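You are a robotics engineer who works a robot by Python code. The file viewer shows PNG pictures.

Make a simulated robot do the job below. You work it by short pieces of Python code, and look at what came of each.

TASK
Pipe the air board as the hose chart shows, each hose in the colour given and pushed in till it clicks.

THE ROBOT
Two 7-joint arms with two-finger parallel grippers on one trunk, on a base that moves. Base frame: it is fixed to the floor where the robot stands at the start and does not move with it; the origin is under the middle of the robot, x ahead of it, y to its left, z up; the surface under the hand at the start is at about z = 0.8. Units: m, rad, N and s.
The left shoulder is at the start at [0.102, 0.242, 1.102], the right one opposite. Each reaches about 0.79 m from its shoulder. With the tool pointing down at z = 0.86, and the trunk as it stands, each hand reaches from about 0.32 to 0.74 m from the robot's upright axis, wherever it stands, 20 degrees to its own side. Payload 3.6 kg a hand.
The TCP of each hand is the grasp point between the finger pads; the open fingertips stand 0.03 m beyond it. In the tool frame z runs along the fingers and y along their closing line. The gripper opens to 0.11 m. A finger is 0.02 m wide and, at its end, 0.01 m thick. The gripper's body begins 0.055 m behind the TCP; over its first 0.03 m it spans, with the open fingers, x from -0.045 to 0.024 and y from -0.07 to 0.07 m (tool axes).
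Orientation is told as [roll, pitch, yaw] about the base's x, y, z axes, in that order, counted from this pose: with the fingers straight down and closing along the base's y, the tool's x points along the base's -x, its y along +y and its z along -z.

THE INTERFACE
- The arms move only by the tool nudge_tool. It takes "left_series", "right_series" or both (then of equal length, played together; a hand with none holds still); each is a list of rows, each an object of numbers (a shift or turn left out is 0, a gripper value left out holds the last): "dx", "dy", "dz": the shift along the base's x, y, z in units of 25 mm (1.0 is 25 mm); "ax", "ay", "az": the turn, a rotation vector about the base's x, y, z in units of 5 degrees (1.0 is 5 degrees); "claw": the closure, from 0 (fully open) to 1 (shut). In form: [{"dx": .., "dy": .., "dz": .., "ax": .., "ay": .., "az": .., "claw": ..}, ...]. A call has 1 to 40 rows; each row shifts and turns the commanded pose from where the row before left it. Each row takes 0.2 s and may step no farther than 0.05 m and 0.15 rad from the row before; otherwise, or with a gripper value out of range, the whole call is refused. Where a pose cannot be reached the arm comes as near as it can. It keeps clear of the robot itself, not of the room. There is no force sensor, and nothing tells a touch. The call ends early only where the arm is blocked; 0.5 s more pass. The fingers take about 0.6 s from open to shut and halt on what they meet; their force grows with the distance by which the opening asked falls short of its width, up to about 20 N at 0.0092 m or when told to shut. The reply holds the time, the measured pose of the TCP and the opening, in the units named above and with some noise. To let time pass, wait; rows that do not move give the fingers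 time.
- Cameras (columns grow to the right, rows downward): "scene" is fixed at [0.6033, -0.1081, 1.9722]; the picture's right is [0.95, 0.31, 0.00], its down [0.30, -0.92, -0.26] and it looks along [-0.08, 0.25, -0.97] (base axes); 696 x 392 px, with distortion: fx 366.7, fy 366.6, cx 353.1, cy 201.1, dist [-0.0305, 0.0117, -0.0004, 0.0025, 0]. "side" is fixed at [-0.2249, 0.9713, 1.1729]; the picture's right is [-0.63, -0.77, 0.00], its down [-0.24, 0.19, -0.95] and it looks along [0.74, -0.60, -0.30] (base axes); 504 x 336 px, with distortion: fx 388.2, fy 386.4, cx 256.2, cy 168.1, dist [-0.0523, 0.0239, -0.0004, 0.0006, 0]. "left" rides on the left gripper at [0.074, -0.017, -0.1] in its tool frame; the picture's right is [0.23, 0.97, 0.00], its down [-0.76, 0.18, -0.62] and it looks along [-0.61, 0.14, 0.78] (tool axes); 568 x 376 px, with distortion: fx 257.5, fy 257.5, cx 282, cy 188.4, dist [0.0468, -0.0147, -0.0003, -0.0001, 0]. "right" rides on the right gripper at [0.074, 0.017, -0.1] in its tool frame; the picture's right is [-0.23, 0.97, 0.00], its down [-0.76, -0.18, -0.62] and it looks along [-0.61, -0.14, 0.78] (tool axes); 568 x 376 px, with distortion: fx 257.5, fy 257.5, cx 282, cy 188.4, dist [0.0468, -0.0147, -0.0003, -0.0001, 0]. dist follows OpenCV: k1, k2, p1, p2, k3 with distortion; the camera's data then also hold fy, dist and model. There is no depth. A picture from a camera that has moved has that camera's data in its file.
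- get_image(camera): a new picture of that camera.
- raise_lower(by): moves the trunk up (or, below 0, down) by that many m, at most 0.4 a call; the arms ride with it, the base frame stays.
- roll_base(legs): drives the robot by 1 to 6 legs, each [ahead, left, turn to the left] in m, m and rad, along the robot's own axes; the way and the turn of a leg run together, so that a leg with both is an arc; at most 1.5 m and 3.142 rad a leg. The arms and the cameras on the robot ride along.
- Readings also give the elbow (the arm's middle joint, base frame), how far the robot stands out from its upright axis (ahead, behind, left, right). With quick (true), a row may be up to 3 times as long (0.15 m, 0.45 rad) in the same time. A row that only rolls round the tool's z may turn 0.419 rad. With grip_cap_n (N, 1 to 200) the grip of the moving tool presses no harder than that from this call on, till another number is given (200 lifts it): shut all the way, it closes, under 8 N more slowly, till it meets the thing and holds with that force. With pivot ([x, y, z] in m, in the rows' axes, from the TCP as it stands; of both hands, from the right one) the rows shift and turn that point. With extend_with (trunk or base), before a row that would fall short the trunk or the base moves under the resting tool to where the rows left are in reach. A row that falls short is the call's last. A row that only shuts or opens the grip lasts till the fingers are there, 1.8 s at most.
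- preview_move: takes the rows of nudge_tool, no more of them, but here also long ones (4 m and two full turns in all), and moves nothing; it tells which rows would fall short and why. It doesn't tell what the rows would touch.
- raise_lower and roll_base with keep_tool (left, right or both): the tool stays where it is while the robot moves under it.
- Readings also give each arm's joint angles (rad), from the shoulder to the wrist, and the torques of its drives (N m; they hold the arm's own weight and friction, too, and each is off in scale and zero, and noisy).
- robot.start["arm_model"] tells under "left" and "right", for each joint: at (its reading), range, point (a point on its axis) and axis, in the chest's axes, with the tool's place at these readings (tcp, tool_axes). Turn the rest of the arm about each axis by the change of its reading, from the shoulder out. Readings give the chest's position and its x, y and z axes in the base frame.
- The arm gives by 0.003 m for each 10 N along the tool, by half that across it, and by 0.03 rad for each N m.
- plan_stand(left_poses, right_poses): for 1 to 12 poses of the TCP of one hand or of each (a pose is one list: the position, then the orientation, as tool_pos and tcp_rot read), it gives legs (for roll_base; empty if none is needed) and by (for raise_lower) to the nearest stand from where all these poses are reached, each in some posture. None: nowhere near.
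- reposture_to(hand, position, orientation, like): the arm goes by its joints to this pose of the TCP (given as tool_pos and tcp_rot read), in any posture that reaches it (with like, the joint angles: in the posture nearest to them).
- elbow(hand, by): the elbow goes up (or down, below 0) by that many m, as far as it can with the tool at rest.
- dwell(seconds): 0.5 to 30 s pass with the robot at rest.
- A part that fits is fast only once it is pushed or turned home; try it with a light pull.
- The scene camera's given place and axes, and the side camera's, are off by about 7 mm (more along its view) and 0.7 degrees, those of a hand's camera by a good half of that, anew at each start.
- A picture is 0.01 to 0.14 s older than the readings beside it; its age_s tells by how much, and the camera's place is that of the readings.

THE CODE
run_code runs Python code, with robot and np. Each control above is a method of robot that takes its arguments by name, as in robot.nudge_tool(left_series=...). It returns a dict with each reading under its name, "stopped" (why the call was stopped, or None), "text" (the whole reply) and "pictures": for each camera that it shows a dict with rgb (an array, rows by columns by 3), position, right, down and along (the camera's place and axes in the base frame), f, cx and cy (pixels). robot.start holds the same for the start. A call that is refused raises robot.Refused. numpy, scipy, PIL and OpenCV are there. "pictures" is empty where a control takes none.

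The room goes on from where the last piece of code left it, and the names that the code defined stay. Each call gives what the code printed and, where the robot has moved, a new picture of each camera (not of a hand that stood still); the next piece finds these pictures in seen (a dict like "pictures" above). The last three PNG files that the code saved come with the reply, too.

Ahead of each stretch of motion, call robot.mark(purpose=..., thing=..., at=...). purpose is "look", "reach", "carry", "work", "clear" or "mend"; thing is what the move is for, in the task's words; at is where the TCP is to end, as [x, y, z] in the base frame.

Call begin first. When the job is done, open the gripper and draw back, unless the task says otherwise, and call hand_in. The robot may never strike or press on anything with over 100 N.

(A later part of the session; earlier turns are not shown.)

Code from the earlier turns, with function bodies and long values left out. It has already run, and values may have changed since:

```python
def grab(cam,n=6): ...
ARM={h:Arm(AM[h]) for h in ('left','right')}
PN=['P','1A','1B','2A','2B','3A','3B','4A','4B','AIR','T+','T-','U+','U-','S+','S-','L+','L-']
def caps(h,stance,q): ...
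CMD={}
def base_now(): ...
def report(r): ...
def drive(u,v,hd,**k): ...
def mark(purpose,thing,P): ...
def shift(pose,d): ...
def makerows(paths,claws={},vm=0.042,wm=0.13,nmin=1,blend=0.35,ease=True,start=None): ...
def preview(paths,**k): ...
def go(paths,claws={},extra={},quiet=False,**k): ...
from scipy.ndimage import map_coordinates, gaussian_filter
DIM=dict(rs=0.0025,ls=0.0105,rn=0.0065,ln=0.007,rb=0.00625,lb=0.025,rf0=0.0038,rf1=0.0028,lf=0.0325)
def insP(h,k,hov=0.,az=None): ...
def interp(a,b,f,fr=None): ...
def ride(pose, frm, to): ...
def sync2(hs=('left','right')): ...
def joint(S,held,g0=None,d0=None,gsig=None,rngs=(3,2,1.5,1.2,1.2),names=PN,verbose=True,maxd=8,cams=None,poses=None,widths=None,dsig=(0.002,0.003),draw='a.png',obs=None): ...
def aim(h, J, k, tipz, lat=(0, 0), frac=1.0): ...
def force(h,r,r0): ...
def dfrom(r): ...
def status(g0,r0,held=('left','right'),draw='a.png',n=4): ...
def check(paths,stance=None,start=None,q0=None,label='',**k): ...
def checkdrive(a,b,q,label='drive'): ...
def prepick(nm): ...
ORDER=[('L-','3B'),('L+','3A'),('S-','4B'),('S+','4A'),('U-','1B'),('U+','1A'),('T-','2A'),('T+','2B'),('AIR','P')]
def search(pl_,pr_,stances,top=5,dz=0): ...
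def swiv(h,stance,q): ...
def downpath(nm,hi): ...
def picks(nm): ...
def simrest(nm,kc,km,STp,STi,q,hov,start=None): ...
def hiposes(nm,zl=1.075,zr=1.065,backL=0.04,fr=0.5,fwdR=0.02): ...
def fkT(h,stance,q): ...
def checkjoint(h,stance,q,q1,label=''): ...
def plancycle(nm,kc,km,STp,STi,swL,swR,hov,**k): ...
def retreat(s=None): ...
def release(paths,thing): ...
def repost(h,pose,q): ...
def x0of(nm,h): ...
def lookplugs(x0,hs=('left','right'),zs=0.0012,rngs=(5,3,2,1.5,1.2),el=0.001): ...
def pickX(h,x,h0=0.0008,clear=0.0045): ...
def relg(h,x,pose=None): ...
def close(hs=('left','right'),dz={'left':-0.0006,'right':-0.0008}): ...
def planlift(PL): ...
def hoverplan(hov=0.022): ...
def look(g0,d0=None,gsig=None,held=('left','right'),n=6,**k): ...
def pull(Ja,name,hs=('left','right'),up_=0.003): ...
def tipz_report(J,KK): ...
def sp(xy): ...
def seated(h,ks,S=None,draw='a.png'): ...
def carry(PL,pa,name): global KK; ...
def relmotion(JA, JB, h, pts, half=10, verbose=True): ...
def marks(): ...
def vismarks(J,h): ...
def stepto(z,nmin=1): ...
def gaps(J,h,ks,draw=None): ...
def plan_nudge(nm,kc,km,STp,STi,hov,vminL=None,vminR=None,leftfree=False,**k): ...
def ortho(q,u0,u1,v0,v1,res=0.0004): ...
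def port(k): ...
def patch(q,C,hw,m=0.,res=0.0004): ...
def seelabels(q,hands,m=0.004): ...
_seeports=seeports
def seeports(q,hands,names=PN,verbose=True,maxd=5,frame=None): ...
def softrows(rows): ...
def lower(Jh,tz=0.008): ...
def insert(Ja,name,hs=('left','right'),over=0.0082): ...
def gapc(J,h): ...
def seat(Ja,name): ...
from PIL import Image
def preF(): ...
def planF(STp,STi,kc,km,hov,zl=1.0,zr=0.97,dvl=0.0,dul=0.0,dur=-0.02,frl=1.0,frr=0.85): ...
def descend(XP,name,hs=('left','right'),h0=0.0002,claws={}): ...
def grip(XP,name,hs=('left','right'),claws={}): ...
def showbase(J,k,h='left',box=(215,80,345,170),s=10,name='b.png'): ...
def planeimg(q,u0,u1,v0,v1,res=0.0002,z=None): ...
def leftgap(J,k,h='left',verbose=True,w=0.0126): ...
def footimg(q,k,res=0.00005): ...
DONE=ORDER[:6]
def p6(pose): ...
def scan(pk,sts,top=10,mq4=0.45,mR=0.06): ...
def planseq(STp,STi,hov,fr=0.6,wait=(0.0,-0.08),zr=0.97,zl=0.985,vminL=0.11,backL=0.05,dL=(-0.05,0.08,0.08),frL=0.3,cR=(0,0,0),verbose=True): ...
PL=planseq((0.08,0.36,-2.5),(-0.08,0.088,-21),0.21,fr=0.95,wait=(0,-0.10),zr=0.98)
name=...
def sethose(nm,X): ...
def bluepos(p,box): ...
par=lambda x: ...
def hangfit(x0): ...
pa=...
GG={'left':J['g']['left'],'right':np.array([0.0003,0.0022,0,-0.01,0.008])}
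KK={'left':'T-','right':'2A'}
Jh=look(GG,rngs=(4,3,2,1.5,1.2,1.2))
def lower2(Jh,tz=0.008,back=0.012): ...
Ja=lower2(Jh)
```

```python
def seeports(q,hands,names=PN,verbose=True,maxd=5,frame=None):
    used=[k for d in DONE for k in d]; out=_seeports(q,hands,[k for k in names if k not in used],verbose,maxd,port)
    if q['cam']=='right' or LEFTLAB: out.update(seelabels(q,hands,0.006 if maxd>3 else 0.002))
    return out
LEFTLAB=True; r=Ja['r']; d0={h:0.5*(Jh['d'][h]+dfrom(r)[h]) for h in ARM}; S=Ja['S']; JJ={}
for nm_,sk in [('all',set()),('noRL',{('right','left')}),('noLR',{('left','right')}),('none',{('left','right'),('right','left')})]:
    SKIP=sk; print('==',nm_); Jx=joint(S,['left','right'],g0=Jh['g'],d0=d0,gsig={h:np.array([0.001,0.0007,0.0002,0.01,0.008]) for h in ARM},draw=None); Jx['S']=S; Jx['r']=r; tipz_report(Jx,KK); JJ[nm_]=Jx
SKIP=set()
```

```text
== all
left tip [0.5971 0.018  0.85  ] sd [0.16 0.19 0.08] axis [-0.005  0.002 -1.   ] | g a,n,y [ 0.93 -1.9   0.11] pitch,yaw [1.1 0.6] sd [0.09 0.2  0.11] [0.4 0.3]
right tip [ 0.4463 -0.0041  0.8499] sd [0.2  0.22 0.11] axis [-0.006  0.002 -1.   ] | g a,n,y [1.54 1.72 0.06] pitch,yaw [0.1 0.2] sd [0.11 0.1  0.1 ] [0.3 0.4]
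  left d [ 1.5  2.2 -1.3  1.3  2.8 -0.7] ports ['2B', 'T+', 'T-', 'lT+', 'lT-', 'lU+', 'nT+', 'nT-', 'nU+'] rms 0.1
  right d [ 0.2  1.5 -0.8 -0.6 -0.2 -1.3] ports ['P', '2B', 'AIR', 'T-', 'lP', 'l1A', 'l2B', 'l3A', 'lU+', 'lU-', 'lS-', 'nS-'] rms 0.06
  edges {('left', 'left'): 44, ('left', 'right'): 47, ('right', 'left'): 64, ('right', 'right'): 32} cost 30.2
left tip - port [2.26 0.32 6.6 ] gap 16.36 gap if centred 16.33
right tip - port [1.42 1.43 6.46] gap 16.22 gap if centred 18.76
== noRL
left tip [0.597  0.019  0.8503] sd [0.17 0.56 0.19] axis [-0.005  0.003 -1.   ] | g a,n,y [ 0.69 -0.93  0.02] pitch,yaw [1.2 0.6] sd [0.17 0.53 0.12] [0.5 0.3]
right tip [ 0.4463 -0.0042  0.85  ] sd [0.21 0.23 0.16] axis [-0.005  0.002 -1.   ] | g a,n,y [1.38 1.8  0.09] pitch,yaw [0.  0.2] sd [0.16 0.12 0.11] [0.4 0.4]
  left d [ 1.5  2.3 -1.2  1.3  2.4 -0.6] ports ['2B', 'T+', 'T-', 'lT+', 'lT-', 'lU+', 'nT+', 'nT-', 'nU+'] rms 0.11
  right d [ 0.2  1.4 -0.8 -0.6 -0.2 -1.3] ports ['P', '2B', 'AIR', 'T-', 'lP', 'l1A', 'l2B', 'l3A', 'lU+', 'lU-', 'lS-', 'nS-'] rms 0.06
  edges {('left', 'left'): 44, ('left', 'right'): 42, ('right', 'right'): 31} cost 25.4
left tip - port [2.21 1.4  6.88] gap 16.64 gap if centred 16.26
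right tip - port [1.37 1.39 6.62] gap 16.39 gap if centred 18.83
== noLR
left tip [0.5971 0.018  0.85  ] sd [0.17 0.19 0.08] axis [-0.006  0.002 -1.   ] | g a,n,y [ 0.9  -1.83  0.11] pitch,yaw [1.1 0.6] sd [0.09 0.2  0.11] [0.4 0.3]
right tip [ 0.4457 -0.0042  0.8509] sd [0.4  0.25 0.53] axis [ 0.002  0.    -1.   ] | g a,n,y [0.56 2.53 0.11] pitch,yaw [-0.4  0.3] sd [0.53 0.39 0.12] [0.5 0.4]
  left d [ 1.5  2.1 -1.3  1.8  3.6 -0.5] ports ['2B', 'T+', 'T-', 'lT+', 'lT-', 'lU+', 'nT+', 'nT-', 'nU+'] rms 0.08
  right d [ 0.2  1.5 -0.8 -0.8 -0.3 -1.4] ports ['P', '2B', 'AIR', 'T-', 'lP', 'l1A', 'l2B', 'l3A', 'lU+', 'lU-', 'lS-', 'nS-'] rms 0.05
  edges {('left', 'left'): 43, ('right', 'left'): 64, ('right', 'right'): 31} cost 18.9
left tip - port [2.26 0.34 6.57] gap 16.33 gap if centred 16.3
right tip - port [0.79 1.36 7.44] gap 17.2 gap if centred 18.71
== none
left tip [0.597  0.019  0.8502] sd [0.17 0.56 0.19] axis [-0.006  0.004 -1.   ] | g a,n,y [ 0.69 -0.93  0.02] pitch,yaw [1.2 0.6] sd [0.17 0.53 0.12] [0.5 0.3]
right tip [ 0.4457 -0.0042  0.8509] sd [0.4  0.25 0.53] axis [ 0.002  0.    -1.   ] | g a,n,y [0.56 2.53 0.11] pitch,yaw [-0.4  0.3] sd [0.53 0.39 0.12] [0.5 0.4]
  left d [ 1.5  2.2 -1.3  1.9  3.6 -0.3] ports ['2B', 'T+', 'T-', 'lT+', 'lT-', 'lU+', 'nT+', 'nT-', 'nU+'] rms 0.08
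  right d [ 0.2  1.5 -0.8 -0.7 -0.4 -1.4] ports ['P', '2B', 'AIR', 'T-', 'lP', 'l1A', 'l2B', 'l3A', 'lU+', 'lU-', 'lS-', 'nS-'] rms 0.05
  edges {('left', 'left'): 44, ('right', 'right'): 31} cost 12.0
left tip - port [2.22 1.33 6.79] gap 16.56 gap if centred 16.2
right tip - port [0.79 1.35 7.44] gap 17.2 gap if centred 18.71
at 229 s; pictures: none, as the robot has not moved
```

```python
Ja=JJ['all']; LAT={'left':(0,-0.0001),'right':(0,0)}; LATP={'left':(0.0005,0.0005),'right':(0.0003,0)}
def insert(Ja,name,hs=('left','right'),over={'left':0.0088,'right':0.0082}):
    mark('work',name,aim(hs[-1],Ja,KK[hs[-1]],-DIM['ls'])[0]); r0=Ja['r']; d0=dfrom(r0)
    r=go({h:[aim(h,Ja,KK[h],0.003,LAT[h]),aim(h,Ja,KK[h],-0.004,LAT[h])] for h in hs},vm=0.003,blend=0.15,quiet=True)
    d=dfrom(r); ok=True
    for h in hs:
        dz=(d[h][2]-0.5*(Ja['d'][h][2]+d0[h][2]))*1000; f=force(h,r,r0); print(h,'entry: lag mm',round(dz,1),'force',f.round(1)); ok&=(dz+f[2]/2.1<6.0)
    if not ok: print('NOT FREE'); return status(Ja['g'],r0,held=hs),False
    r=go({h:[aim(h,Ja,KK[h],-DIM['ls']-over[h],np.add(LAT[h],LATP[h]))] for h in hs},vm=0.003)
    return status(Ja['g'],r0,held=hs),True
SKIP={('left','right'),('right','left')}
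Jp,ok=insert(Ja,name); print([round(gapc(Jp,h),2) for h in ARM])
def foot(J,k,h='left',name='b.png'):
    z,q=leftgap(J,k,h); im=footimg(q,k); pr=im[:,150:210].astype(float).mean((1,2)); g=np.gradient(gaussian_filter(pr,3)); j=200+np.argmax(g[200:280]); print('foot z mm',round((0.012-j*0.00005)*1000,2))
    if name: Image.fromarray(im).resize((720,720)).save(name)
    return im
if ok: foot(Jp,'T-')
```

```text
left entry: lag mm 2.6 force [2.4 0.1 3.9]
right entry: lag mm 1.1 force [ 0.9 -0.7  4.3]
t 231.9 base [ -0.082   0.09  -22.079] chest [-0.0317, 0.0527, 1.106]
  left [0.593  0.0411 0.8766]  rd-cmd [-1.3  0.3  8. ] cam-cmd [ 0.4 -0.5  9.2] rot [-1.15 -0.38  0.19] w 0.0128 q [ 1.49  0.79 -1.37  1.3   2.31 -1.07 -0.67]
  right [ 0.4205 -0.0049  0.8693]  rd-cmd [-0.2  1.7  8.1] cam-cmd [-0.8 -0.3  6.7] rot [-0.02 -1.4  -0.11] w 0.013 q [ 1.66  0.03 -2.02  1.9   0.56 -1.77 -0.65]
left tip [0.595  0.0175 0.8339] sd [0.4  0.74 0.25] axis [ 0.009 -0.024 -1.   ] | g a,n,y [ 0.8  -1.89  0.25] pitch,yaw [0.9 0.7] sd [0.19 0.46 0.21] [1.3 0.5]
right tip [ 0.4445 -0.0055  0.8344] sd [0.52 0.34 0.56] axis [ 0.014 -0.004 -1.   ] | g a,n,y [ 1.08  1.85 -0.18] pitch,yaw [0.7 0.4] sd [0.57 0.43 0.17] [0.9 0.5]
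  left d [  0.6   2.6   7.1 -19.6  -4.1   2.6] ports ['T+', 'lT+', 'nT+', 'nT-'] rms 0.11
  right d [ -1.    1.4   7.1  -1.2 -25.1  -2.8] ports ['P', '2B', 'T+', 'lP', 'l1A', 'l2B', 'l3A', 'lU+', 'lU-', 'lS-', 'nT+', 'nT-', 'nS-', 'nA1', 'nA2'] rms 0.07
  edges {('left', 'left'): 20, ('right', 'right'): 26} cost 10.9
left tip - port [ 0.15 -0.18 -9.55] gap 0.21 gap if centred 0.2
right tip - port [-0.41  0.04 -9.02] gap 0.75 gap if centred 0.04
left force on hand [ 1.3  0.3 15.2]
right force on hand [-2.1 -3.6 19.7]
[np.float64(0.21), np.float64(0.04)]
['lT+', 'nT+', 'nT-', 'T+'] rms 0.1 d [ 0.   0.  -0.   0.1  0.9 -0.3] | plug [-0.   -0.01 -0.01  6.19 -2.06] sd 0.15 (np.float64(2.12796581182659), 15)
foot z mm -0.5
at 232 s; pictures: scene, right, left, side, a.png, b.png
```

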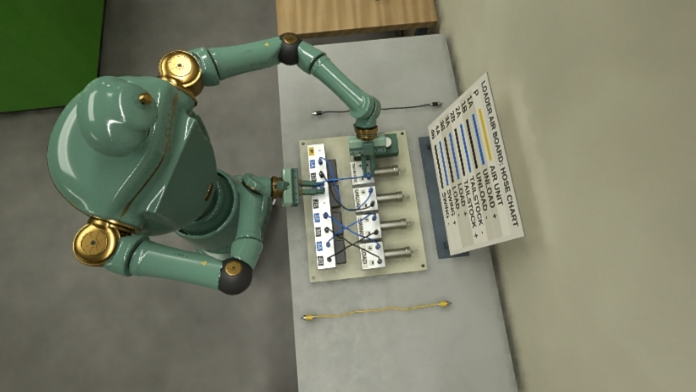

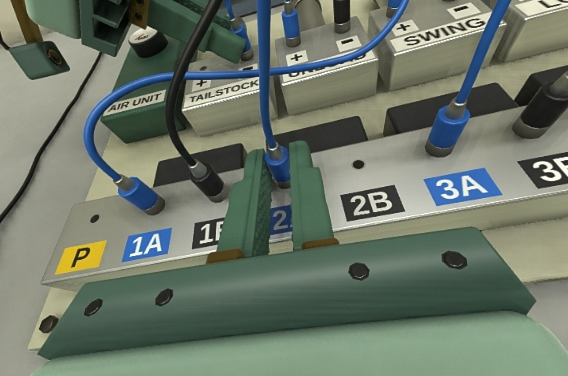

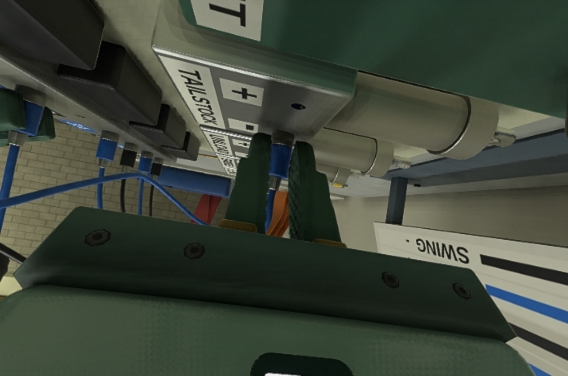

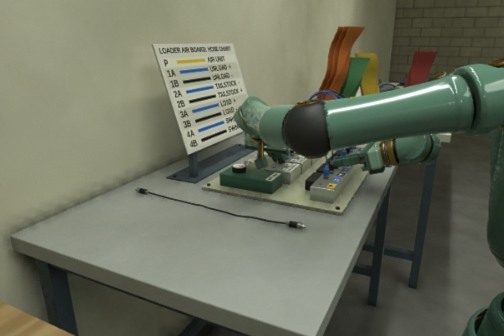

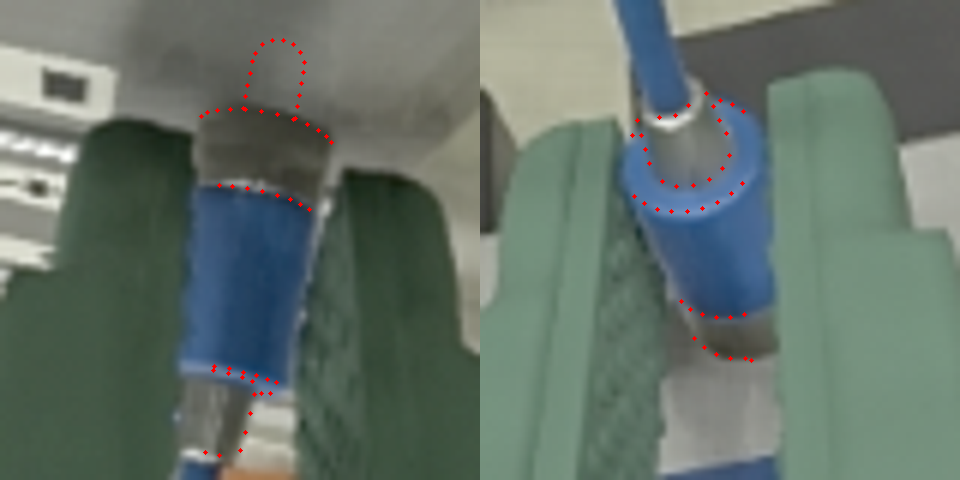

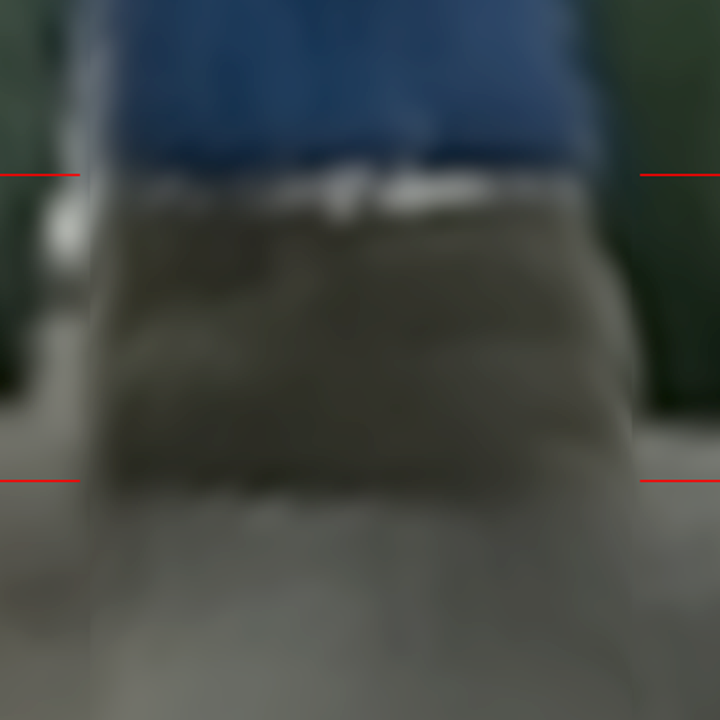

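```python
def pulltest(Jp,Ja,name,up={'left':0.0015,'right':0.0015}):
    slip={h:min(0,Jp['g'][h][0]-Ja['g'][h][0]) for h in ARM}
    t={h:[aim(h,Ja,KK[h],-DIM['ls']+up[h]+max(slip[h],-0.0015),LAT[h])] for h in ARM}; mark('work',name,t['right'][0][0]); go(t,nmin=2)
    Jq=status(Jp['g'],Ja['r'],draw='b.png',n=8); relmotion(Jp,Jq,'right',vismarks(Jp,'right')); foot(Jq,KK['left'],name='c.png'); return Jq
Jq=pulltest(Jp,Ja,name,up={'left':0.0015,'right':0.0018})
for nm_,J_ in (('Ja',Ja),('Jp',Jp),('Jq',Jq)):
    print(nm_); gaps(J_,'right',['U+','U-','S+','S-','1A','1B','3A','3B'],draw='a.png')
```

```text
t 232.5 base [ -0.082   0.09  -22.079] chest [-0.0284, 0.0548, 1.1039]
  left [0.5933 0.0406 0.8769]  rd-cmd [-0.4  0.3 -1.9] cam-cmd [ 1.3  1.1 -0.5] rot [-0.35  0.08 -0.01] w 0.0128 q [ 1.51  0.8  -1.38  1.32  2.3  -1.08 -0.64]
  right [ 0.4203 -0.0058  0.8701]  rd-cmd [-0.1  0.8 -0.6] cam-cmd [ 0.4  0.6 -2. ] rot [ 0.17  0.09 -0.05] w 0.013 q [ 1.67  0.04 -2.01  1.91  0.59 -1.77 -0.66]
left tip [0.595  0.0174 0.8339] sd [0.4  0.73 0.25] axis [ 0.004 -0.013 -1.   ] | g a,n,y [ 0.81 -1.94  0.23] pitch,yaw [0.8 0.8] sd [0.19 0.46 0.21] [1.3 0.5]
right tip [ 0.4442 -0.0055  0.8345] sd [0.42 0.33 0.57] axis [-0.018 -0.003 -1.   ] | g a,n,y [ 0.97  1.94 -0.19] pitch,yaw [1.1 0.4] sd [0.57 0.42 0.17] [0.7 0.5]
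  left d [ 1.4  2.5 -2.7 -5.8  2.7 -0.5] ports ['T+', 'lT+', 'nT+', 'nT-'] rms 0.07
  right d [ 0.1  1.2 -1.8  1.1  1.5 -0.7] ports ['P', '2B', 'T+', 'lP', 'l1A', 'l2B', 'l3A', 'lU+', 'lU-', 'nT+', 'nS-', 'nA2'] rms 0.08
  edges {('left', 'left'): 19, ('right', 'right'): 30} cost 8.2
left tip - port [ 0.14 -0.26 -9.5 ] gap 0.26 gap if centred 0.31
right tip - port [-0.75  0.   -8.94] gap 0.83 gap if centred 0.03
left force on hand [ 1.3 -2.6 -1.3]
right force on hand [ 2.8  1.4 -2.9]
right 14 patches rms 0.09 rot mrad [ 1.5 26.7  1.5] collar moved mm [ 0.11 -0.01  0.07]
['lT+', 'nT+', 'nT-', 'T+'] rms 0.07 d [ 0.  -0.1 -0.   0.6  0.9 -0.6] | plug [ 0.02 -0.01  0.15  0.32 -1.8 ] sd 0.15 (np.float64(1.5186984311514027), 13)
foot z mm -0.4
Ja
  right U+ gap mm 0.69 +- 0.17 58
  right U- gap mm 0.57 +- 0.14 58
  right S+ gap mm 0.56 +- 0.16 37
  right 1A gap mm 0.21 +- 0.21 58
  right 1B gap mm -0.45 +- 0.37 21
  right 3A gap mm 0.71 +- 0.25 62
  right 3B gap mm 0.63 +- 0.21 54
Jp
  right U+ gap mm 0.73 +- 0.14 57
  right U- gap mm 0.58 +- 0.14 38
  right 1A gap mm 0.29 +- 0.17 58
  right 1B gap mm -0.28 +- 0.25 54
  right 3A gap mm 0.62 +- 0.21 57
  right 3B gap mm 0.37 +- 0.19 43
Jq
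  right U+ gap mm 0.67 +- 0.14 54
  right 1A gap mm 0.23 +- 0.17 58
  right 1B gap mm -0.24 +- 0.26 53
  right 3A gap mm 0.73 +- 0.21 57
  right 3B gap mm 0.44 +- 0.19 42
at 233 s; pictures: scene, side, b.png, c.png, a.png
```

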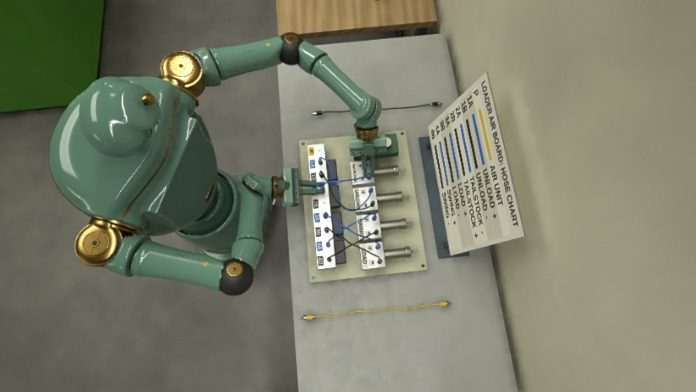

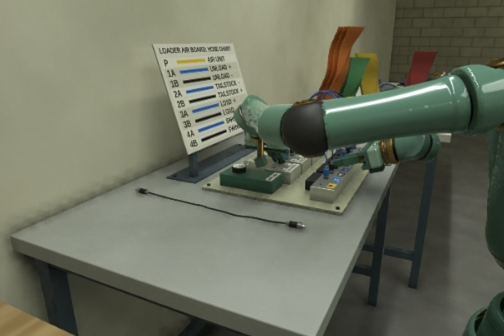

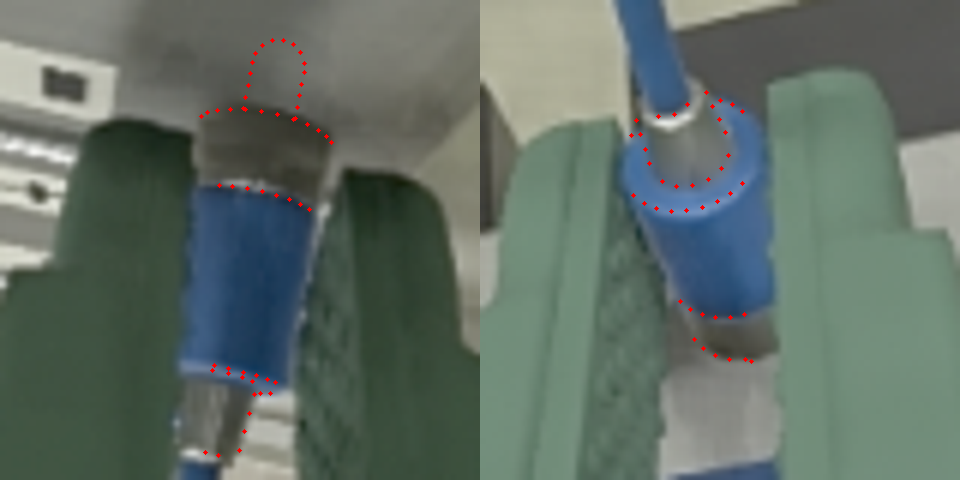

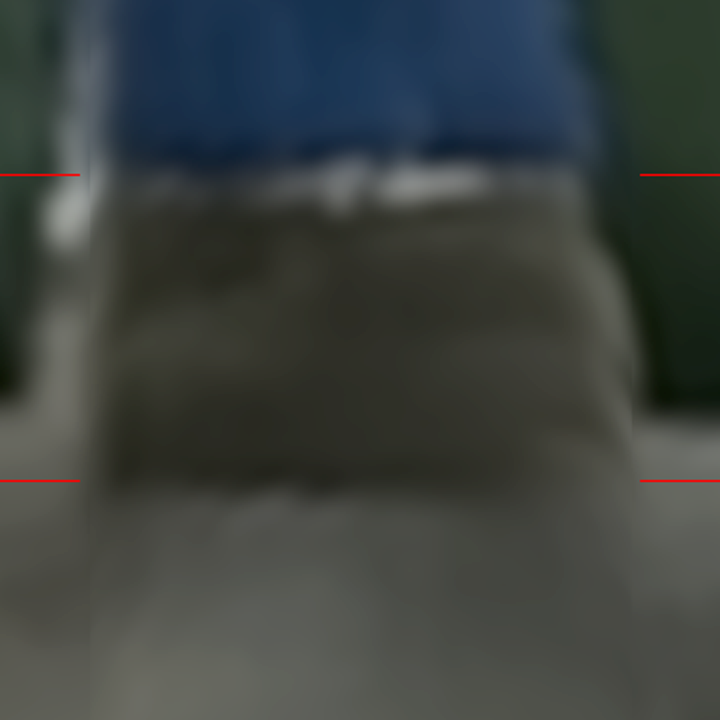

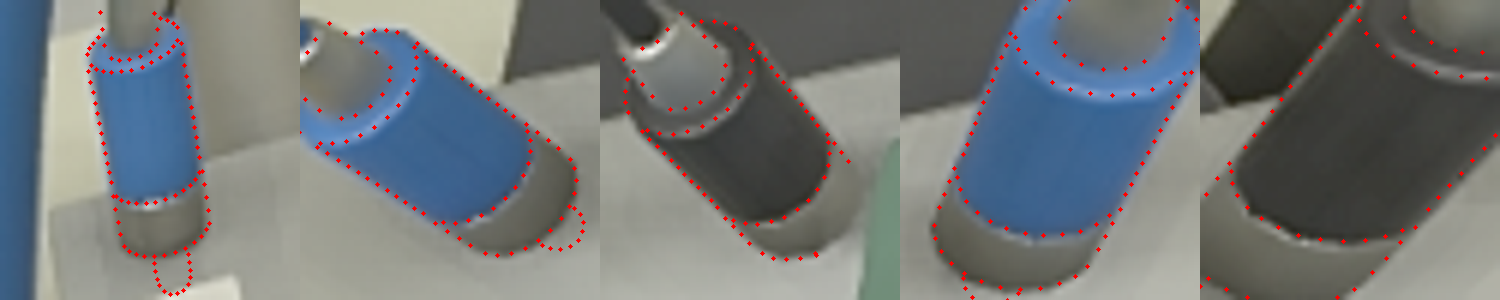

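```python
DONE=ORDER[:7]; SKIP=set()
st=[(u,v,hd) for u in (0.045,0.065,0.08) for v in (0.3,0.35,0.4,0.45) for hd in (-36,-32,-28,-24,-20)]
res=search(picks('L2')['left'],picks('L2')['right'],st,top=10)
```

```text
0.042 [  0.045   0.4   -24.   ] L,R,arms [0.042 0.047 0.029] sw [120. -90.] [ 1.75  0.19 -2.1   0.79  1.32 -0.98 -1.44] [ 1.57 -0.09 -1.57  1.3   2.37 -2.15 -1.44] elbows [0.53 0.49 1.07] [0.34 0.07 1.03]
0.042 [  0.065   0.35  -20.   ] L,R,arms [0.042 0.042 0.041] sw [  80. -110.] [ 1.46  0.33 -1.39  1.02  0.89 -1.29 -1.55] [ 1.77 -0.12 -1.84  1.41  2.45 -1.77 -1.52] elbows [0.54 0.51 1.01] [0.39 0.04 1.09]
0.04 [  0.08   0.35 -20.  ] L,R,arms [0.042 0.04  0.05 ] sw [  90. -120.] [ 1.54  0.37 -1.58  1.12  0.97 -1.3  -1.41] [ 1.88 -0.13 -1.96  1.49  2.5  -1.59 -1.59] elbows [0.56 0.52 1.02] [0.4  0.05 1.12]
0.04 [  0.045   0.35  -20.   ] L,R,arms [0.042 0.04  0.029] sw [  80. -100.] [ 1.48  0.27 -1.39  0.87  0.89 -1.2  -1.64] [ 1.66 -0.13 -1.71  1.3   2.41 -1.95 -1.47] elbows [0.52 0.49 1.01] [0.37 0.05 1.06]
0.033 [  0.045   0.45  -32.   ] L,R,arms [0.042 0.033 0.04 ] sw [120. -90.] [ 1.77  0.31 -2.12  0.87  1.31 -1.04 -1.33] [ 1.57 -0.18 -1.57  1.16  2.37 -2.22 -1.6 ] elbows [0.56 0.5  1.08] [0.3  0.11 1.03]
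0.031 [  0.08   0.35 -24.  ] L,R,arms [0.042 0.031 0.055] sw [  90. -110.] [ 1.53  0.5  -1.57  1.24  0.97 -1.34 -1.35] [ 1.76 -0.19 -1.83  1.39  2.45 -1.78 -1.52] elbows [0.58 0.53 1.03] [0.39 0.05 1.08]
0.03 [  0.065   0.35  -24.   ] L,R,arms [0.042 0.03  0.049] sw [  80. -100.] [ 1.44  0.47 -1.38  1.15  0.9  -1.35 -1.48] [ 1.66 -0.2  -1.71  1.31  2.4  -1.96 -1.46] elbows [0.55 0.52 1.  ] [0.37 0.05 1.05]
0.03 [  0.045   0.4   -28.   ] L,R,arms [0.042 0.03  0.038] sw [120. -90.] [ 1.79  0.34 -2.13  0.96  1.27 -1.01 -1.33] [ 1.56 -0.2  -1.58  1.19  2.37 -2.18 -1.5 ] elbows [0.55 0.49 1.08] [0.32 0.08 1.03]
0.025 [  0.045   0.35  -24.   ] L,R,arms [0.042 0.025 0.038] sw [ 80. -90.] [ 1.46  0.42 -1.38  1.02  0.9  -1.26 -1.57] [ 1.56 -0.23 -1.58  1.19  2.36 -2.14 -1.42] elbows [0.54 0.51 1.01] [0.34 0.06 1.03]
0.025 [  0.045   0.45  -28.   ] L,R,arms [0.025 0.05  0.03 ] sw [ 60. -90.] [ 1.4   0.15 -1.05  0.67  0.65 -1.27 -1.7 ] [ 1.57 -0.07 -1.57  1.27  2.38 -2.2  -1.54] elbows [0.52 0.5  0.99] [0.31 0.09 1.03]
at 233 s; pictures: none, as the robot has not moved
```

```python
def plansim(nm,kc,km,STp,STi,hov,fr=0.95,wait=(0.0,0.0),zr=0.98,zl=0.985,vminL=0.14,backL=0.05,frl=1.0):
    b=base_now(); hi=hiposes(nm,zl=zl,zr=zr,fr=fr,backL=backL,fwdR=0.0); pre=prepick(nm); pk=picks(nm); rt=retreat()
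    hi['right']=shift(hi['right'],(wait[0],wait[1],0)); c={h:ride(hi[h],STp,b) for h in ARM}
    if c['left'][0][1]<vminL: c['left']=shift(c['left'],(0,vminL-c['left'][0][1],0))
    c['left']=(c['left'][0],interp(CMD['left'],c['left'],0,frl)[1])
    hi={h:ride(c[h],b,STp) for h in ARM}; print({h:c[h][0].round(3) for h in ARM},{h:hi[h][0].round(3) for h in ARM})
    away={'left':[rt['left'][0],interp(shift(CMD['left'],(0.01,0.07,0.075)),c['left'],0.0,0.12),c['left']],
          'right':[rt['right'][0],interp(shift(CMD['right'],(-0.06,0,0.05)),c['right'],0,0.12),c['right']]}
    sw=lambda q,s:[round(swiv(h,s,q[h])) for h in ARM]
    q=check(away,label='away'); print(sw(q,b)); checkdrive(b,STp,q); dp=downpath(nm,hi)
    q=check({h:dp[h]+[pk[h]] for h in ARM},stance=STp,start=hi,q0=q,label='down'); print(sw(q,STp),q['left'].round(2),q['right'].round(2))
    simrest(nm,kc,km,STp,STi,q,hov)
    return dict(nm=nm,kc=kc,km=km,STp=STp,STi=STi,hov=hov,hi=hi,c=c,dp=dp,pre=pre,away=away)
for STp,wait in [((0.075,0.365,-21),(-0.02,0.0)),((0.075,0.365,-21),(-0.04,0.0)),((0.06,0.40,-24),(-0.04,0.0)),((0.08,0.35,-19),(-0.05,-0.02))]:
    print('==',STp,wait); PL=plansim('L2','T+','2B',STp,(-0.08,0.045,-21),0.215,wait=wait,vminL=0.16)
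```

```text
== (0.075, 0.365, -21) (-0.02, 0.0)
{'left': array([0.618, 0.16 , 0.985]), 'right': array([0.278, 0.006, 0.98 ])} {'left': array([0.773, 0.448, 0.985]), 'right': array([0.436, 0.288, 0.98 ])}
away 18 rows; arms,chart,archL,archR,torso,mL,mR [0.115 0.126 0.003 0.007 0.025 0.52  0.176] at [17  0  0  0  4  1 17] end [0.115 0.167 0.054 0.085 0.113 0.605 0.176]
[87, -106]
drive [0.115 0.146 0.054 0.052 0.113 0.605 0.176]
down 8 rows; arms,chart,archL,archR,torso,mL,mR [0.048 0.032 0.238 0.02  0.117 0.644 0.194] at [5 7 6 7 0 0 0] end [0.048 0.032 0.238 0.02  0.154 0.745 0.344]
[92, -96] [ 1.57  0.34 -1.62  1.07  1.   -1.27 -1.41] [ 1.63 -0.06 -1.67  1.47  2.37 -1.98 -1.37]
lift 19 rows; arms,chart,archL,archR,torso,mL,mR [0.047 0.034 0.239 0.029 0.044 0.314 0.342] at [ 0  0  0  0 17 18  0] end [0.159 0.235 0.405 0.12  0.045 0.314 0.438]
drive [0.159 0.159 0.079 0.04  0.045 0.314 0.438]
ins 7 rows; arms,chart,archL,archR,torso,mL,mR [0.159 0.122 0.034 0.026 0.046 0.339 0.426] at [6 6 5 5 0 0 1] end [0.159 0.122 0.036 0.028 0.076 0.538 0.482]
ins sw [77, -105] [ 1.38  0.97 -1.21  1.38  2.32 -1.22 -0.69] [ 1.59  0.08 -1.96  1.92  0.53 -1.77 -0.75]
== (0.075, 0.365, -21) (-0.04, 0.0)
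{'left': array([0.618, 0.16 , 0.985]), 'right': array([0.258, 0.006, 0.98 ])} {'left': array([0.773, 0.448, 0.985]), 'right': array([0.416, 0.288, 0.98 ])}
away 18 rows; arms,chart,archL,archR,torso,mL,mR [0.127 0.126 0.003 0.007 0.023 0.52  0.184] at [ 0  0  0  0  4  1 17] end [0.129 0.167 0.054 0.101 0.093 0.605 0.184]
[87, -106]
drive [0.129 0.146 0.054 0.063 0.093 0.605 0.184]
down 8 rows; arms,chart,archL,archR,torso,mL,mR [0.048 0.032 0.238 0.02  0.1   0.644 0.202] at [6 7 6 7 0 0 0] end [0.048 0.032 0.238 0.02  0.154 0.745 0.344]
[92, -96] [ 1.57  0.34 -1.62  1.07  1.   -1.27 -1.41] [ 1.62 -0.06 -1.66  1.47  2.37 -1.99 -1.36]
lift 19 rows; arms,chart,archL,archR,torso,mL,mR [0.047 0.034 0.239 0.028 0.044 0.314 0.342] at [ 0  0  0  0 17 18  0] end [0.159 0.235 0.405 0.117 0.045 0.314 0.438]
drive [0.159 0.159 0.079 0.04  0.045 0.314 0.438]
ins 7 rows; arms,chart,archL,archR,torso,mL,mR [0.159 0.122 0.034 0.026 0.046 0.339 0.426] at [6 6 5 5 0 0 1] end [0.159 0.122 0.036 0.028 0.076 0.538 0.486]
ins sw [77, -104] [ 1.38  0.97 -1.21  1.38  2.32 -1.22 -0.69] [ 1.58  0.08 -1.95  1.92  0.52 -1.77 -0.76]
== (0.06, 0.4, -24) (-0.04, 0.0)
{'left': array([0.638, 0.16 , 0.985]), 'right': array([ 0.278, -0.01 ,  0.98 ])} {'left': array([0.781, 0.446, 0.985]), 'right': array([0.416, 0.288, 0.98 ])}
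away 18 rows; arms,chart,archL,archR,torso,mL,mR [0.127 0.126 0.003 0.006 0.026 0.521 0.167] at [ 0  0  0  0  3  1 17] end [0.134 0.147 0.065 0.086 0.116 0.701 0.167]
[87, -107]
drive [0.134 0.131 0.065 0.054 0.116 0.701 0.167]
down 8 rows; arms,chart,archL,archR,torso,mL,mR [0.043 0.032 0.238 0.046 0.122 0.691 0.185] at [7 7 6 7 0 7 0] end [0.043 0.032 0.238 0.046 0.164 0.691 0.339]
[93, -98] [ 1.58  0.29 -1.63  0.92  1.02 -1.22 -1.45] [ 1.64 -0.06 -1.68  1.39  2.39 -2.01 -1.48]
lift 18 rows; arms,chart,archL,archR,torso,mL,mR [0.042 0.035 0.239 0.053 0.045 0.319 0.336] at [ 0  0  0  0 17 17  0] end [0.159 0.241 0.399 0.145 0.045 0.319 0.438]
drive [0.159 0.161 0.079 0.042 0.045 0.319 0.438]
ins 7 rows; arms,chart,archL,archR,torso,mL,mR [0.159 0.122 0.034 0.026 0.046 0.343 0.426] at [6 6 5 5 0 0 1] end [0.159 0.122 0.036 0.028 0.076 0.545 0.477]
ins sw [77, -106] [ 1.37  0.96 -1.2   1.38  2.32 -1.23 -0.68] [ 1.6   0.08 -1.97  1.92  0.54 -1.77 -0.74]
== (0.08, 0.35, -19) (-0.05, -0.02)
{'left': array([0.61 , 0.16 , 0.985]), 'right': array([ 0.24, -0.01,  0.98])} {'left': array([0.766, 0.457, 0.985]), 'right': array([0.406, 0.268, 0.98 ])}
away 19 rows; arms,chart,archL,archR,torso,mL,mR [0.126 0.126 0.002 0.006 0.021 0.521 0.192] at [ 0  0  0  0  4  1 18] end [0.151 0.174 0.051 0.119 0.079 0.567 0.192]
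[86, -106]
drive [0.151 0.153 0.051 0.066 0.079 0.567 0.192]
down 8 rows; arms,chart,archL,archR,torso,mL,mR [0.048 0.032 0.238 0.009 0.086 0.605 0.211] at [6 7 6 7 0 0 0] end [0.048 0.032 0.238 0.009 0.151 0.738 0.357]
[92, -95] [ 1.56  0.34 -1.61  1.09  0.99 -1.27 -1.42] [ 1.61 -0.04 -1.66  1.51  2.36 -1.98 -1.31]
lift 19 rows; arms,chart,archL,archR,torso,mL,mR [0.046 0.035 0.239 0.018 0.044 0.316 0.355] at [ 0  0  0  0 16 18  0] end [0.159 0.241 0.414 0.106 0.045 0.316 0.438]
drive [0.159 0.16  0.079 0.04  0.045 0.316 0.438]
ins 7 rows; arms,chart,archL,archR,torso,mL,mR [0.159 0.122 0.034 0.026 0.046 0.341 0.426] at [6 6 5 5 0 0 1] end [0.159 0.122 0.036 0.028 0.076 0.542 0.486]
ins sw [77, -104] [ 1.37  0.97 -1.21  1.38  2.32 -1.22 -0.69] [ 1.58  0.08 -1.95  1.92  0.52 -1.77 -0.76]
at 233 s; pictures: none, as the robot has not moved
```

```python
PL=plansim('L2','T+','2B',(0.06,0.40,-24),(-0.08,0.045,-21),0.215,wait=(-0.02,0),vminL=0.14)
txt=preview(PL['away']); print(txt if isinstance(txt,str) else '')
```

```text
{'left': array([0.638, 0.14 , 0.985]), 'right': array([ 0.298, -0.01 ,  0.98 ])} {'left': array([0.781, 0.426, 0.985]), 'right': array([0.436, 0.288, 0.98 ])}
away 18 rows; arms,chart,archL,archR,torso,mL,mR [0.105 0.126 0.003 0.006 0.027 0.521 0.16 ] at [17  0  0  0  3  1 17] end [0.105 0.148 0.048 0.071 0.135 0.729 0.16 ]
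[89, -108]
drive [0.105 0.123 0.048 0.043 0.135 0.729 0.16 ]
down 7 rows; arms,chart,archL,archR,torso,mL,mR [0.043 0.032 0.238 0.046 0.139 0.691 0.181] at [6 6 5 6 0 6 0] end [0.043 0.032 0.238 0.046 0.164 0.691 0.338]
[94, -98] [ 1.58  0.29 -1.64  0.92  1.03 -1.22 -1.45] [ 1.65 -0.06 -1.69  1.39  2.39 -2.   -1.49]
lift 18 rows; arms,chart,archL,archR,torso,mL,mR [0.042 0.035 0.239 0.054 0.045 0.314 0.336] at [ 0  0  0  0 17 17  0] end [0.159 0.241 0.399 0.147 0.045 0.314 0.438]
drive [0.159 0.161 0.079 0.042 0.045 0.314 0.438]
ins 7 rows; arms,chart,archL,archR,torso,mL,mR [0.159 0.122 0.034 0.026 0.046 0.338 0.426] at [6 6 5 5 0 0 1] end [0.159 0.122 0.036 0.028 0.076 0.538 0.474]
ins sw [77, -106] [ 1.38  0.97 -1.22  1.38  2.32 -1.22 -0.69] [ 1.6   0.07 -1.97  1.92  0.54 -1.77 -0.73]
18 rows every row is in reach
at 233 s; pictures: scene, side
```

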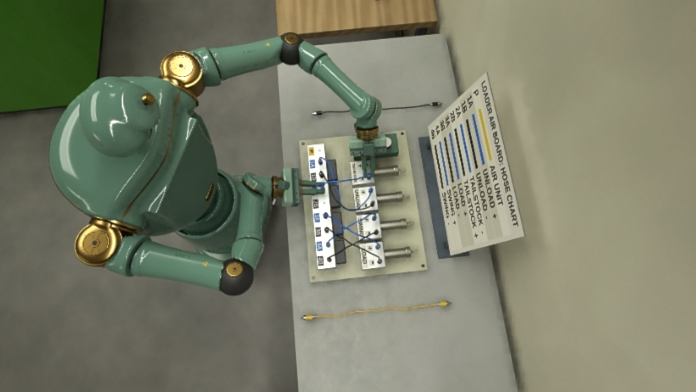

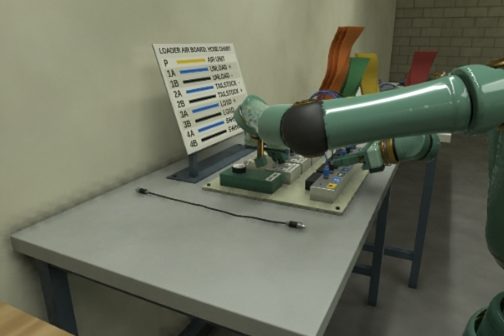

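```python
r=release(PL['away'],name)
if not r['stopped'] and 'short' not in r['text']:
    q={h:np.array(r[h+'_joint angles']) for h in ARM}; checkdrive(base_now(),PL['STp'],q)
    name='black hose for 2B to TAILSTOCK +'
    mark('reach',name,PL['pre']['right'][0]); r=drive(*PL['STp']); print(r['stopped']); sync2()
    PL['dp']=downpath('L2',dict(CMD)); pk=picks('L2')
    check({h:PL['dp'][h]+[pk[h]] for h in ARM}); preview({h:PL['dp'][h]+[pk[h]] for h in ARM})
```

```text
t 237.5 base [ -0.082   0.09  -22.079] chest [-0.0299, 0.0546, 1.1062]
  left [0.6384 0.1412 0.9852]  rd-cmd [0.4 1.2 0.2] cam-cmd [-0.1  0.6  1. ] rot [0.2  0.1  0.04] w 0.0326 q [ 1.83  0.88 -1.54  1.77  1.34 -1.68 -1.3 ]
  right [ 0.2992 -0.0085  0.9817]  rd-cmd [1.  1.1 1.7] cam-cmd [ 1.4  0.9 -1.2] rot [0.04 0.19 0.  ] w 0.0333 q [ 2.01  0.02 -1.6   1.6   2.71 -2.05 -1.33]
drive [0.105 0.121 0.045 0.043 0.136 0.74  0.148]
t 240.2 base [  0.06    0.4   -24.485] chest [-0.0299, 0.3892, 1.1058]
  left [0.7806 0.4181 0.9841]  rd-cmd [-0.4 -0.7  0.2] cam-cmd [0. 0. 0.] rot [0. 0. 0.] w 0.0326 q [ 1.83  0.88 -1.54  1.77  1.34 -1.68 -1.3 ]
  right [0.4345 0.2838 0.9807]  rd-cmd [-0.4 -0.9  0.1] cam-cmd [0. 0. 0.] rot [0. 0. 0.] w 0.0333 q [ 2.01  0.02 -1.59  1.6   2.71 -2.05 -1.33]
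None
 7 rows; arms,chart,archL,archR,torso,mL,mR [0.044 0.032 0.238 0.048 0.139 0.711 0.178] at [6 6 5 6 0 6 0] end [0.044 0.032 0.238 0.048 0.162 0.711 0.323]
7 rows every row is in reach
at 240 s; pictures: scene, right, left, side
```

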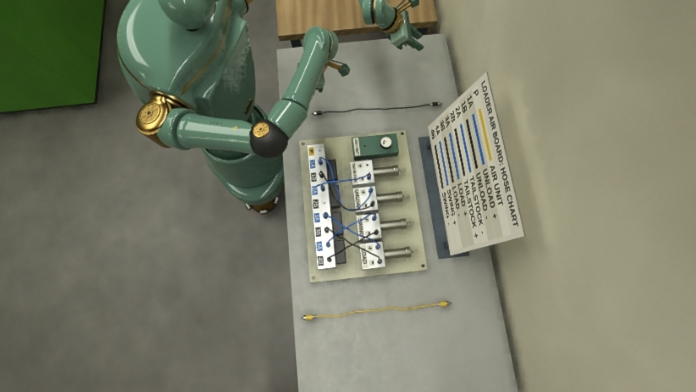

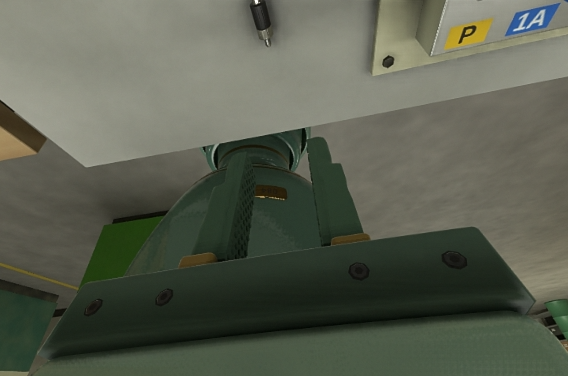

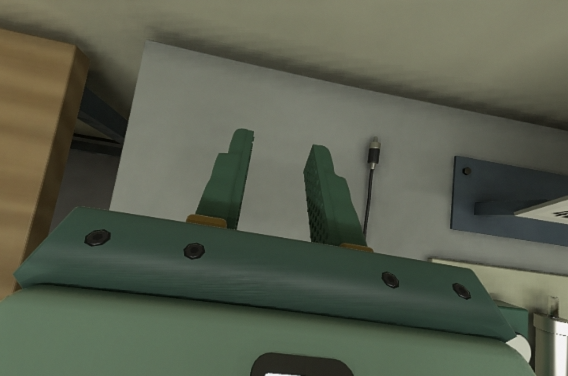

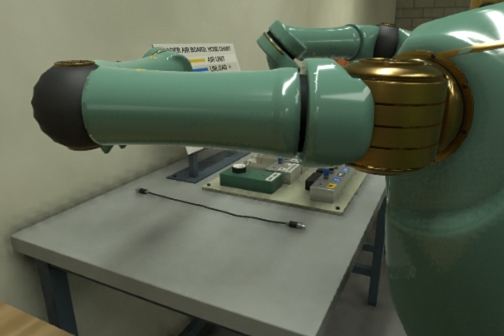

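```python
ps=grab('scene',8); img=np.clip(ps['rgbf'],0,255).astype(np.uint8)
Image.fromarray(img[130:280,290:420]).resize((1040,1200),Image.LANCZOS).save('b.png')
pd_=grab('side',8); Image.fromarray(np.clip(pd_['rgbf'],0,255).astype(np.uint8)[120:230,240:390]).resize((1200,880),Image.LANCZOS).save('c.png')
q=check({h:PL['dp'][h]+[pk[h]] for h in ARM}); print([(c[0].round(3),c[1].round(3)) for c in caps('right',base_now(),q['right'])[:2]])
```

```text
7 rows; arms,chart,archL,archR,torso,mL,mR [0.044 0.032 0.238 0.048 0.139 0.711 0.178] at [6 6 5 6 0 6 0] end [0.044 0.032 0.238 0.048 0.162 0.711 0.323]
[(array([0.053, 0.137, 1.102]), array([0.353, 0.059, 1.055])), (array([0.353, 0.059, 1.055]), array([0.521, 0.291, 1.011]))]
at 240 s; pictures: b.png, c.png
```

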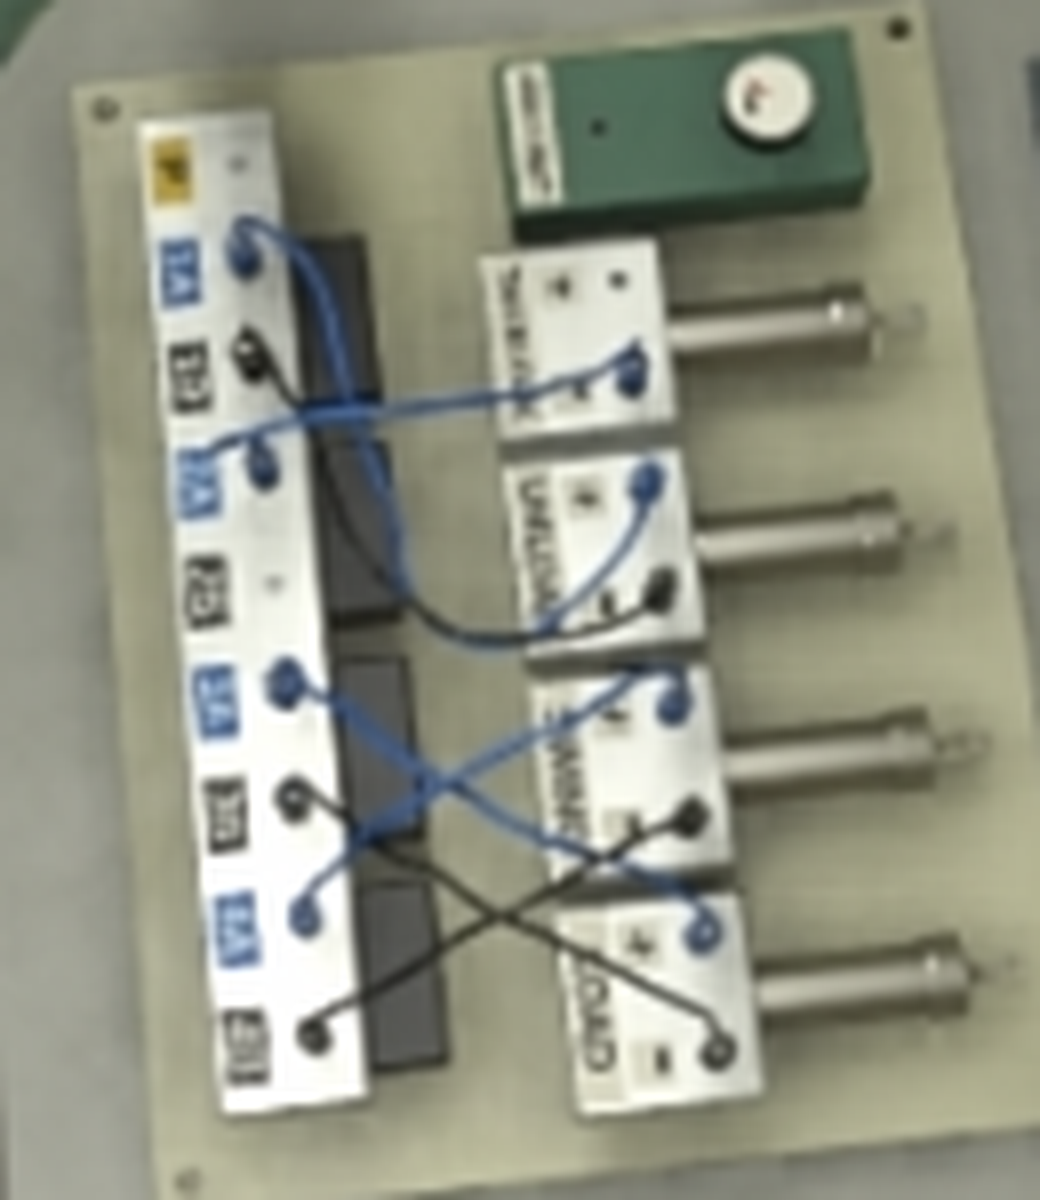

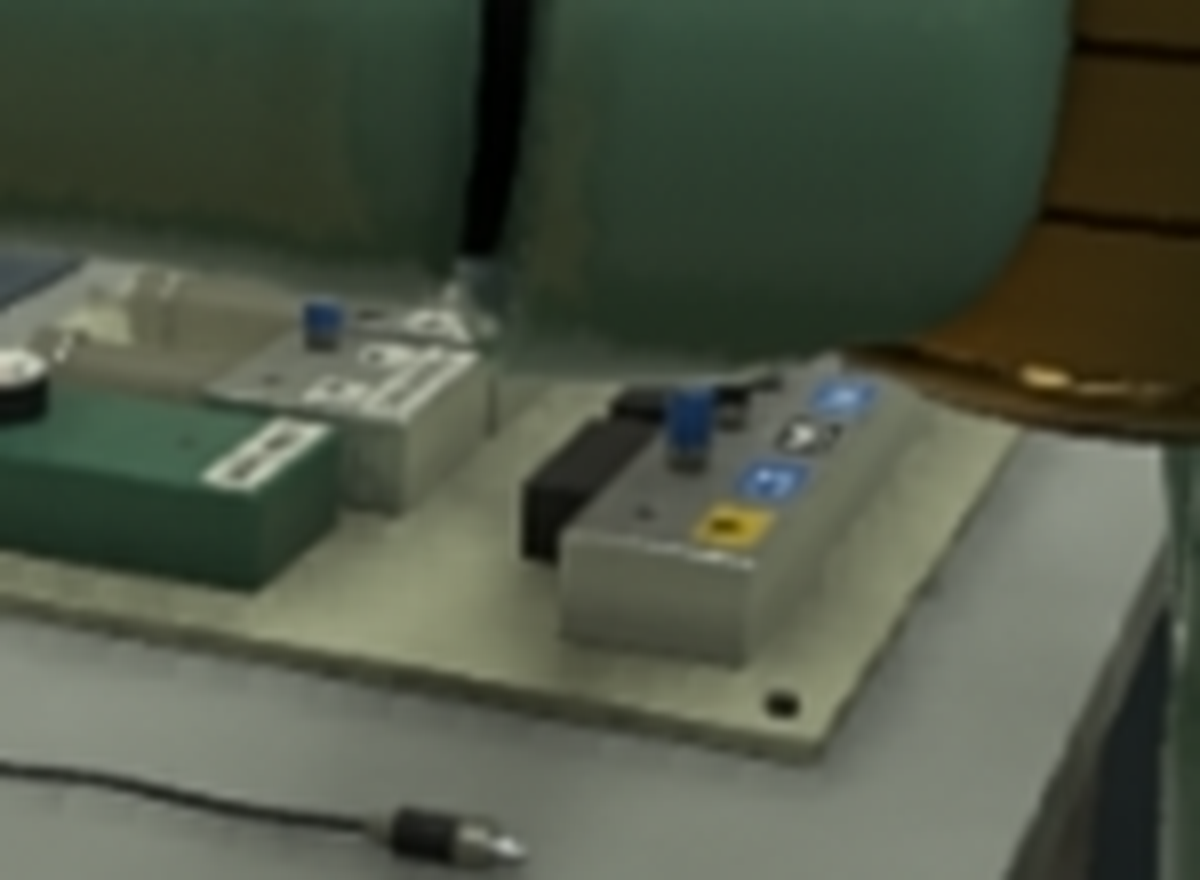

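```python
r=go({h:PL['dp'][h] for h in ARM})
XP=lookplugs({h:x0of('L2',h) for h in ARM})
```

```text
t 241.9 base [  0.06    0.399 -24.485] chest [-0.0294, 0.3887, 1.1061]
  left [0.8246 0.2813 0.8886]  rd-cmd [-1.3  0.3 -0.5] cam-cmd [-1.7  1.2  0.4] rot [-0.22 -0.09 -0.24] w 0.0326 q [ 1.66  0.39 -1.58  1.17  1.11 -1.44 -1.36]
  right [0.457  0.2871 0.8935]  rd-cmd [ 0.8 -0.6  1.1] cam-cmd [-0.3 -0.8 -1.2] rot [0.   0.09 0.03] w 0.0333 q [ 1.8  -0.06 -1.66  1.42  2.57 -2.05 -1.44]
left plug [0.8783 0.2793 0.8066] [0.6 0. ] sd [ 0.31  0.23  0.96 12.28  1.  ] (np.float64(11.17357288138187), 74)
right plug [0.4331 0.2872 0.8059] [182.9   0. ] sd [0.4  0.1  0.51 4.93 1.  ] (np.float64(8.928433949576657), 89)
at 242 s; pictures: scene, right, left, side, a.png
```

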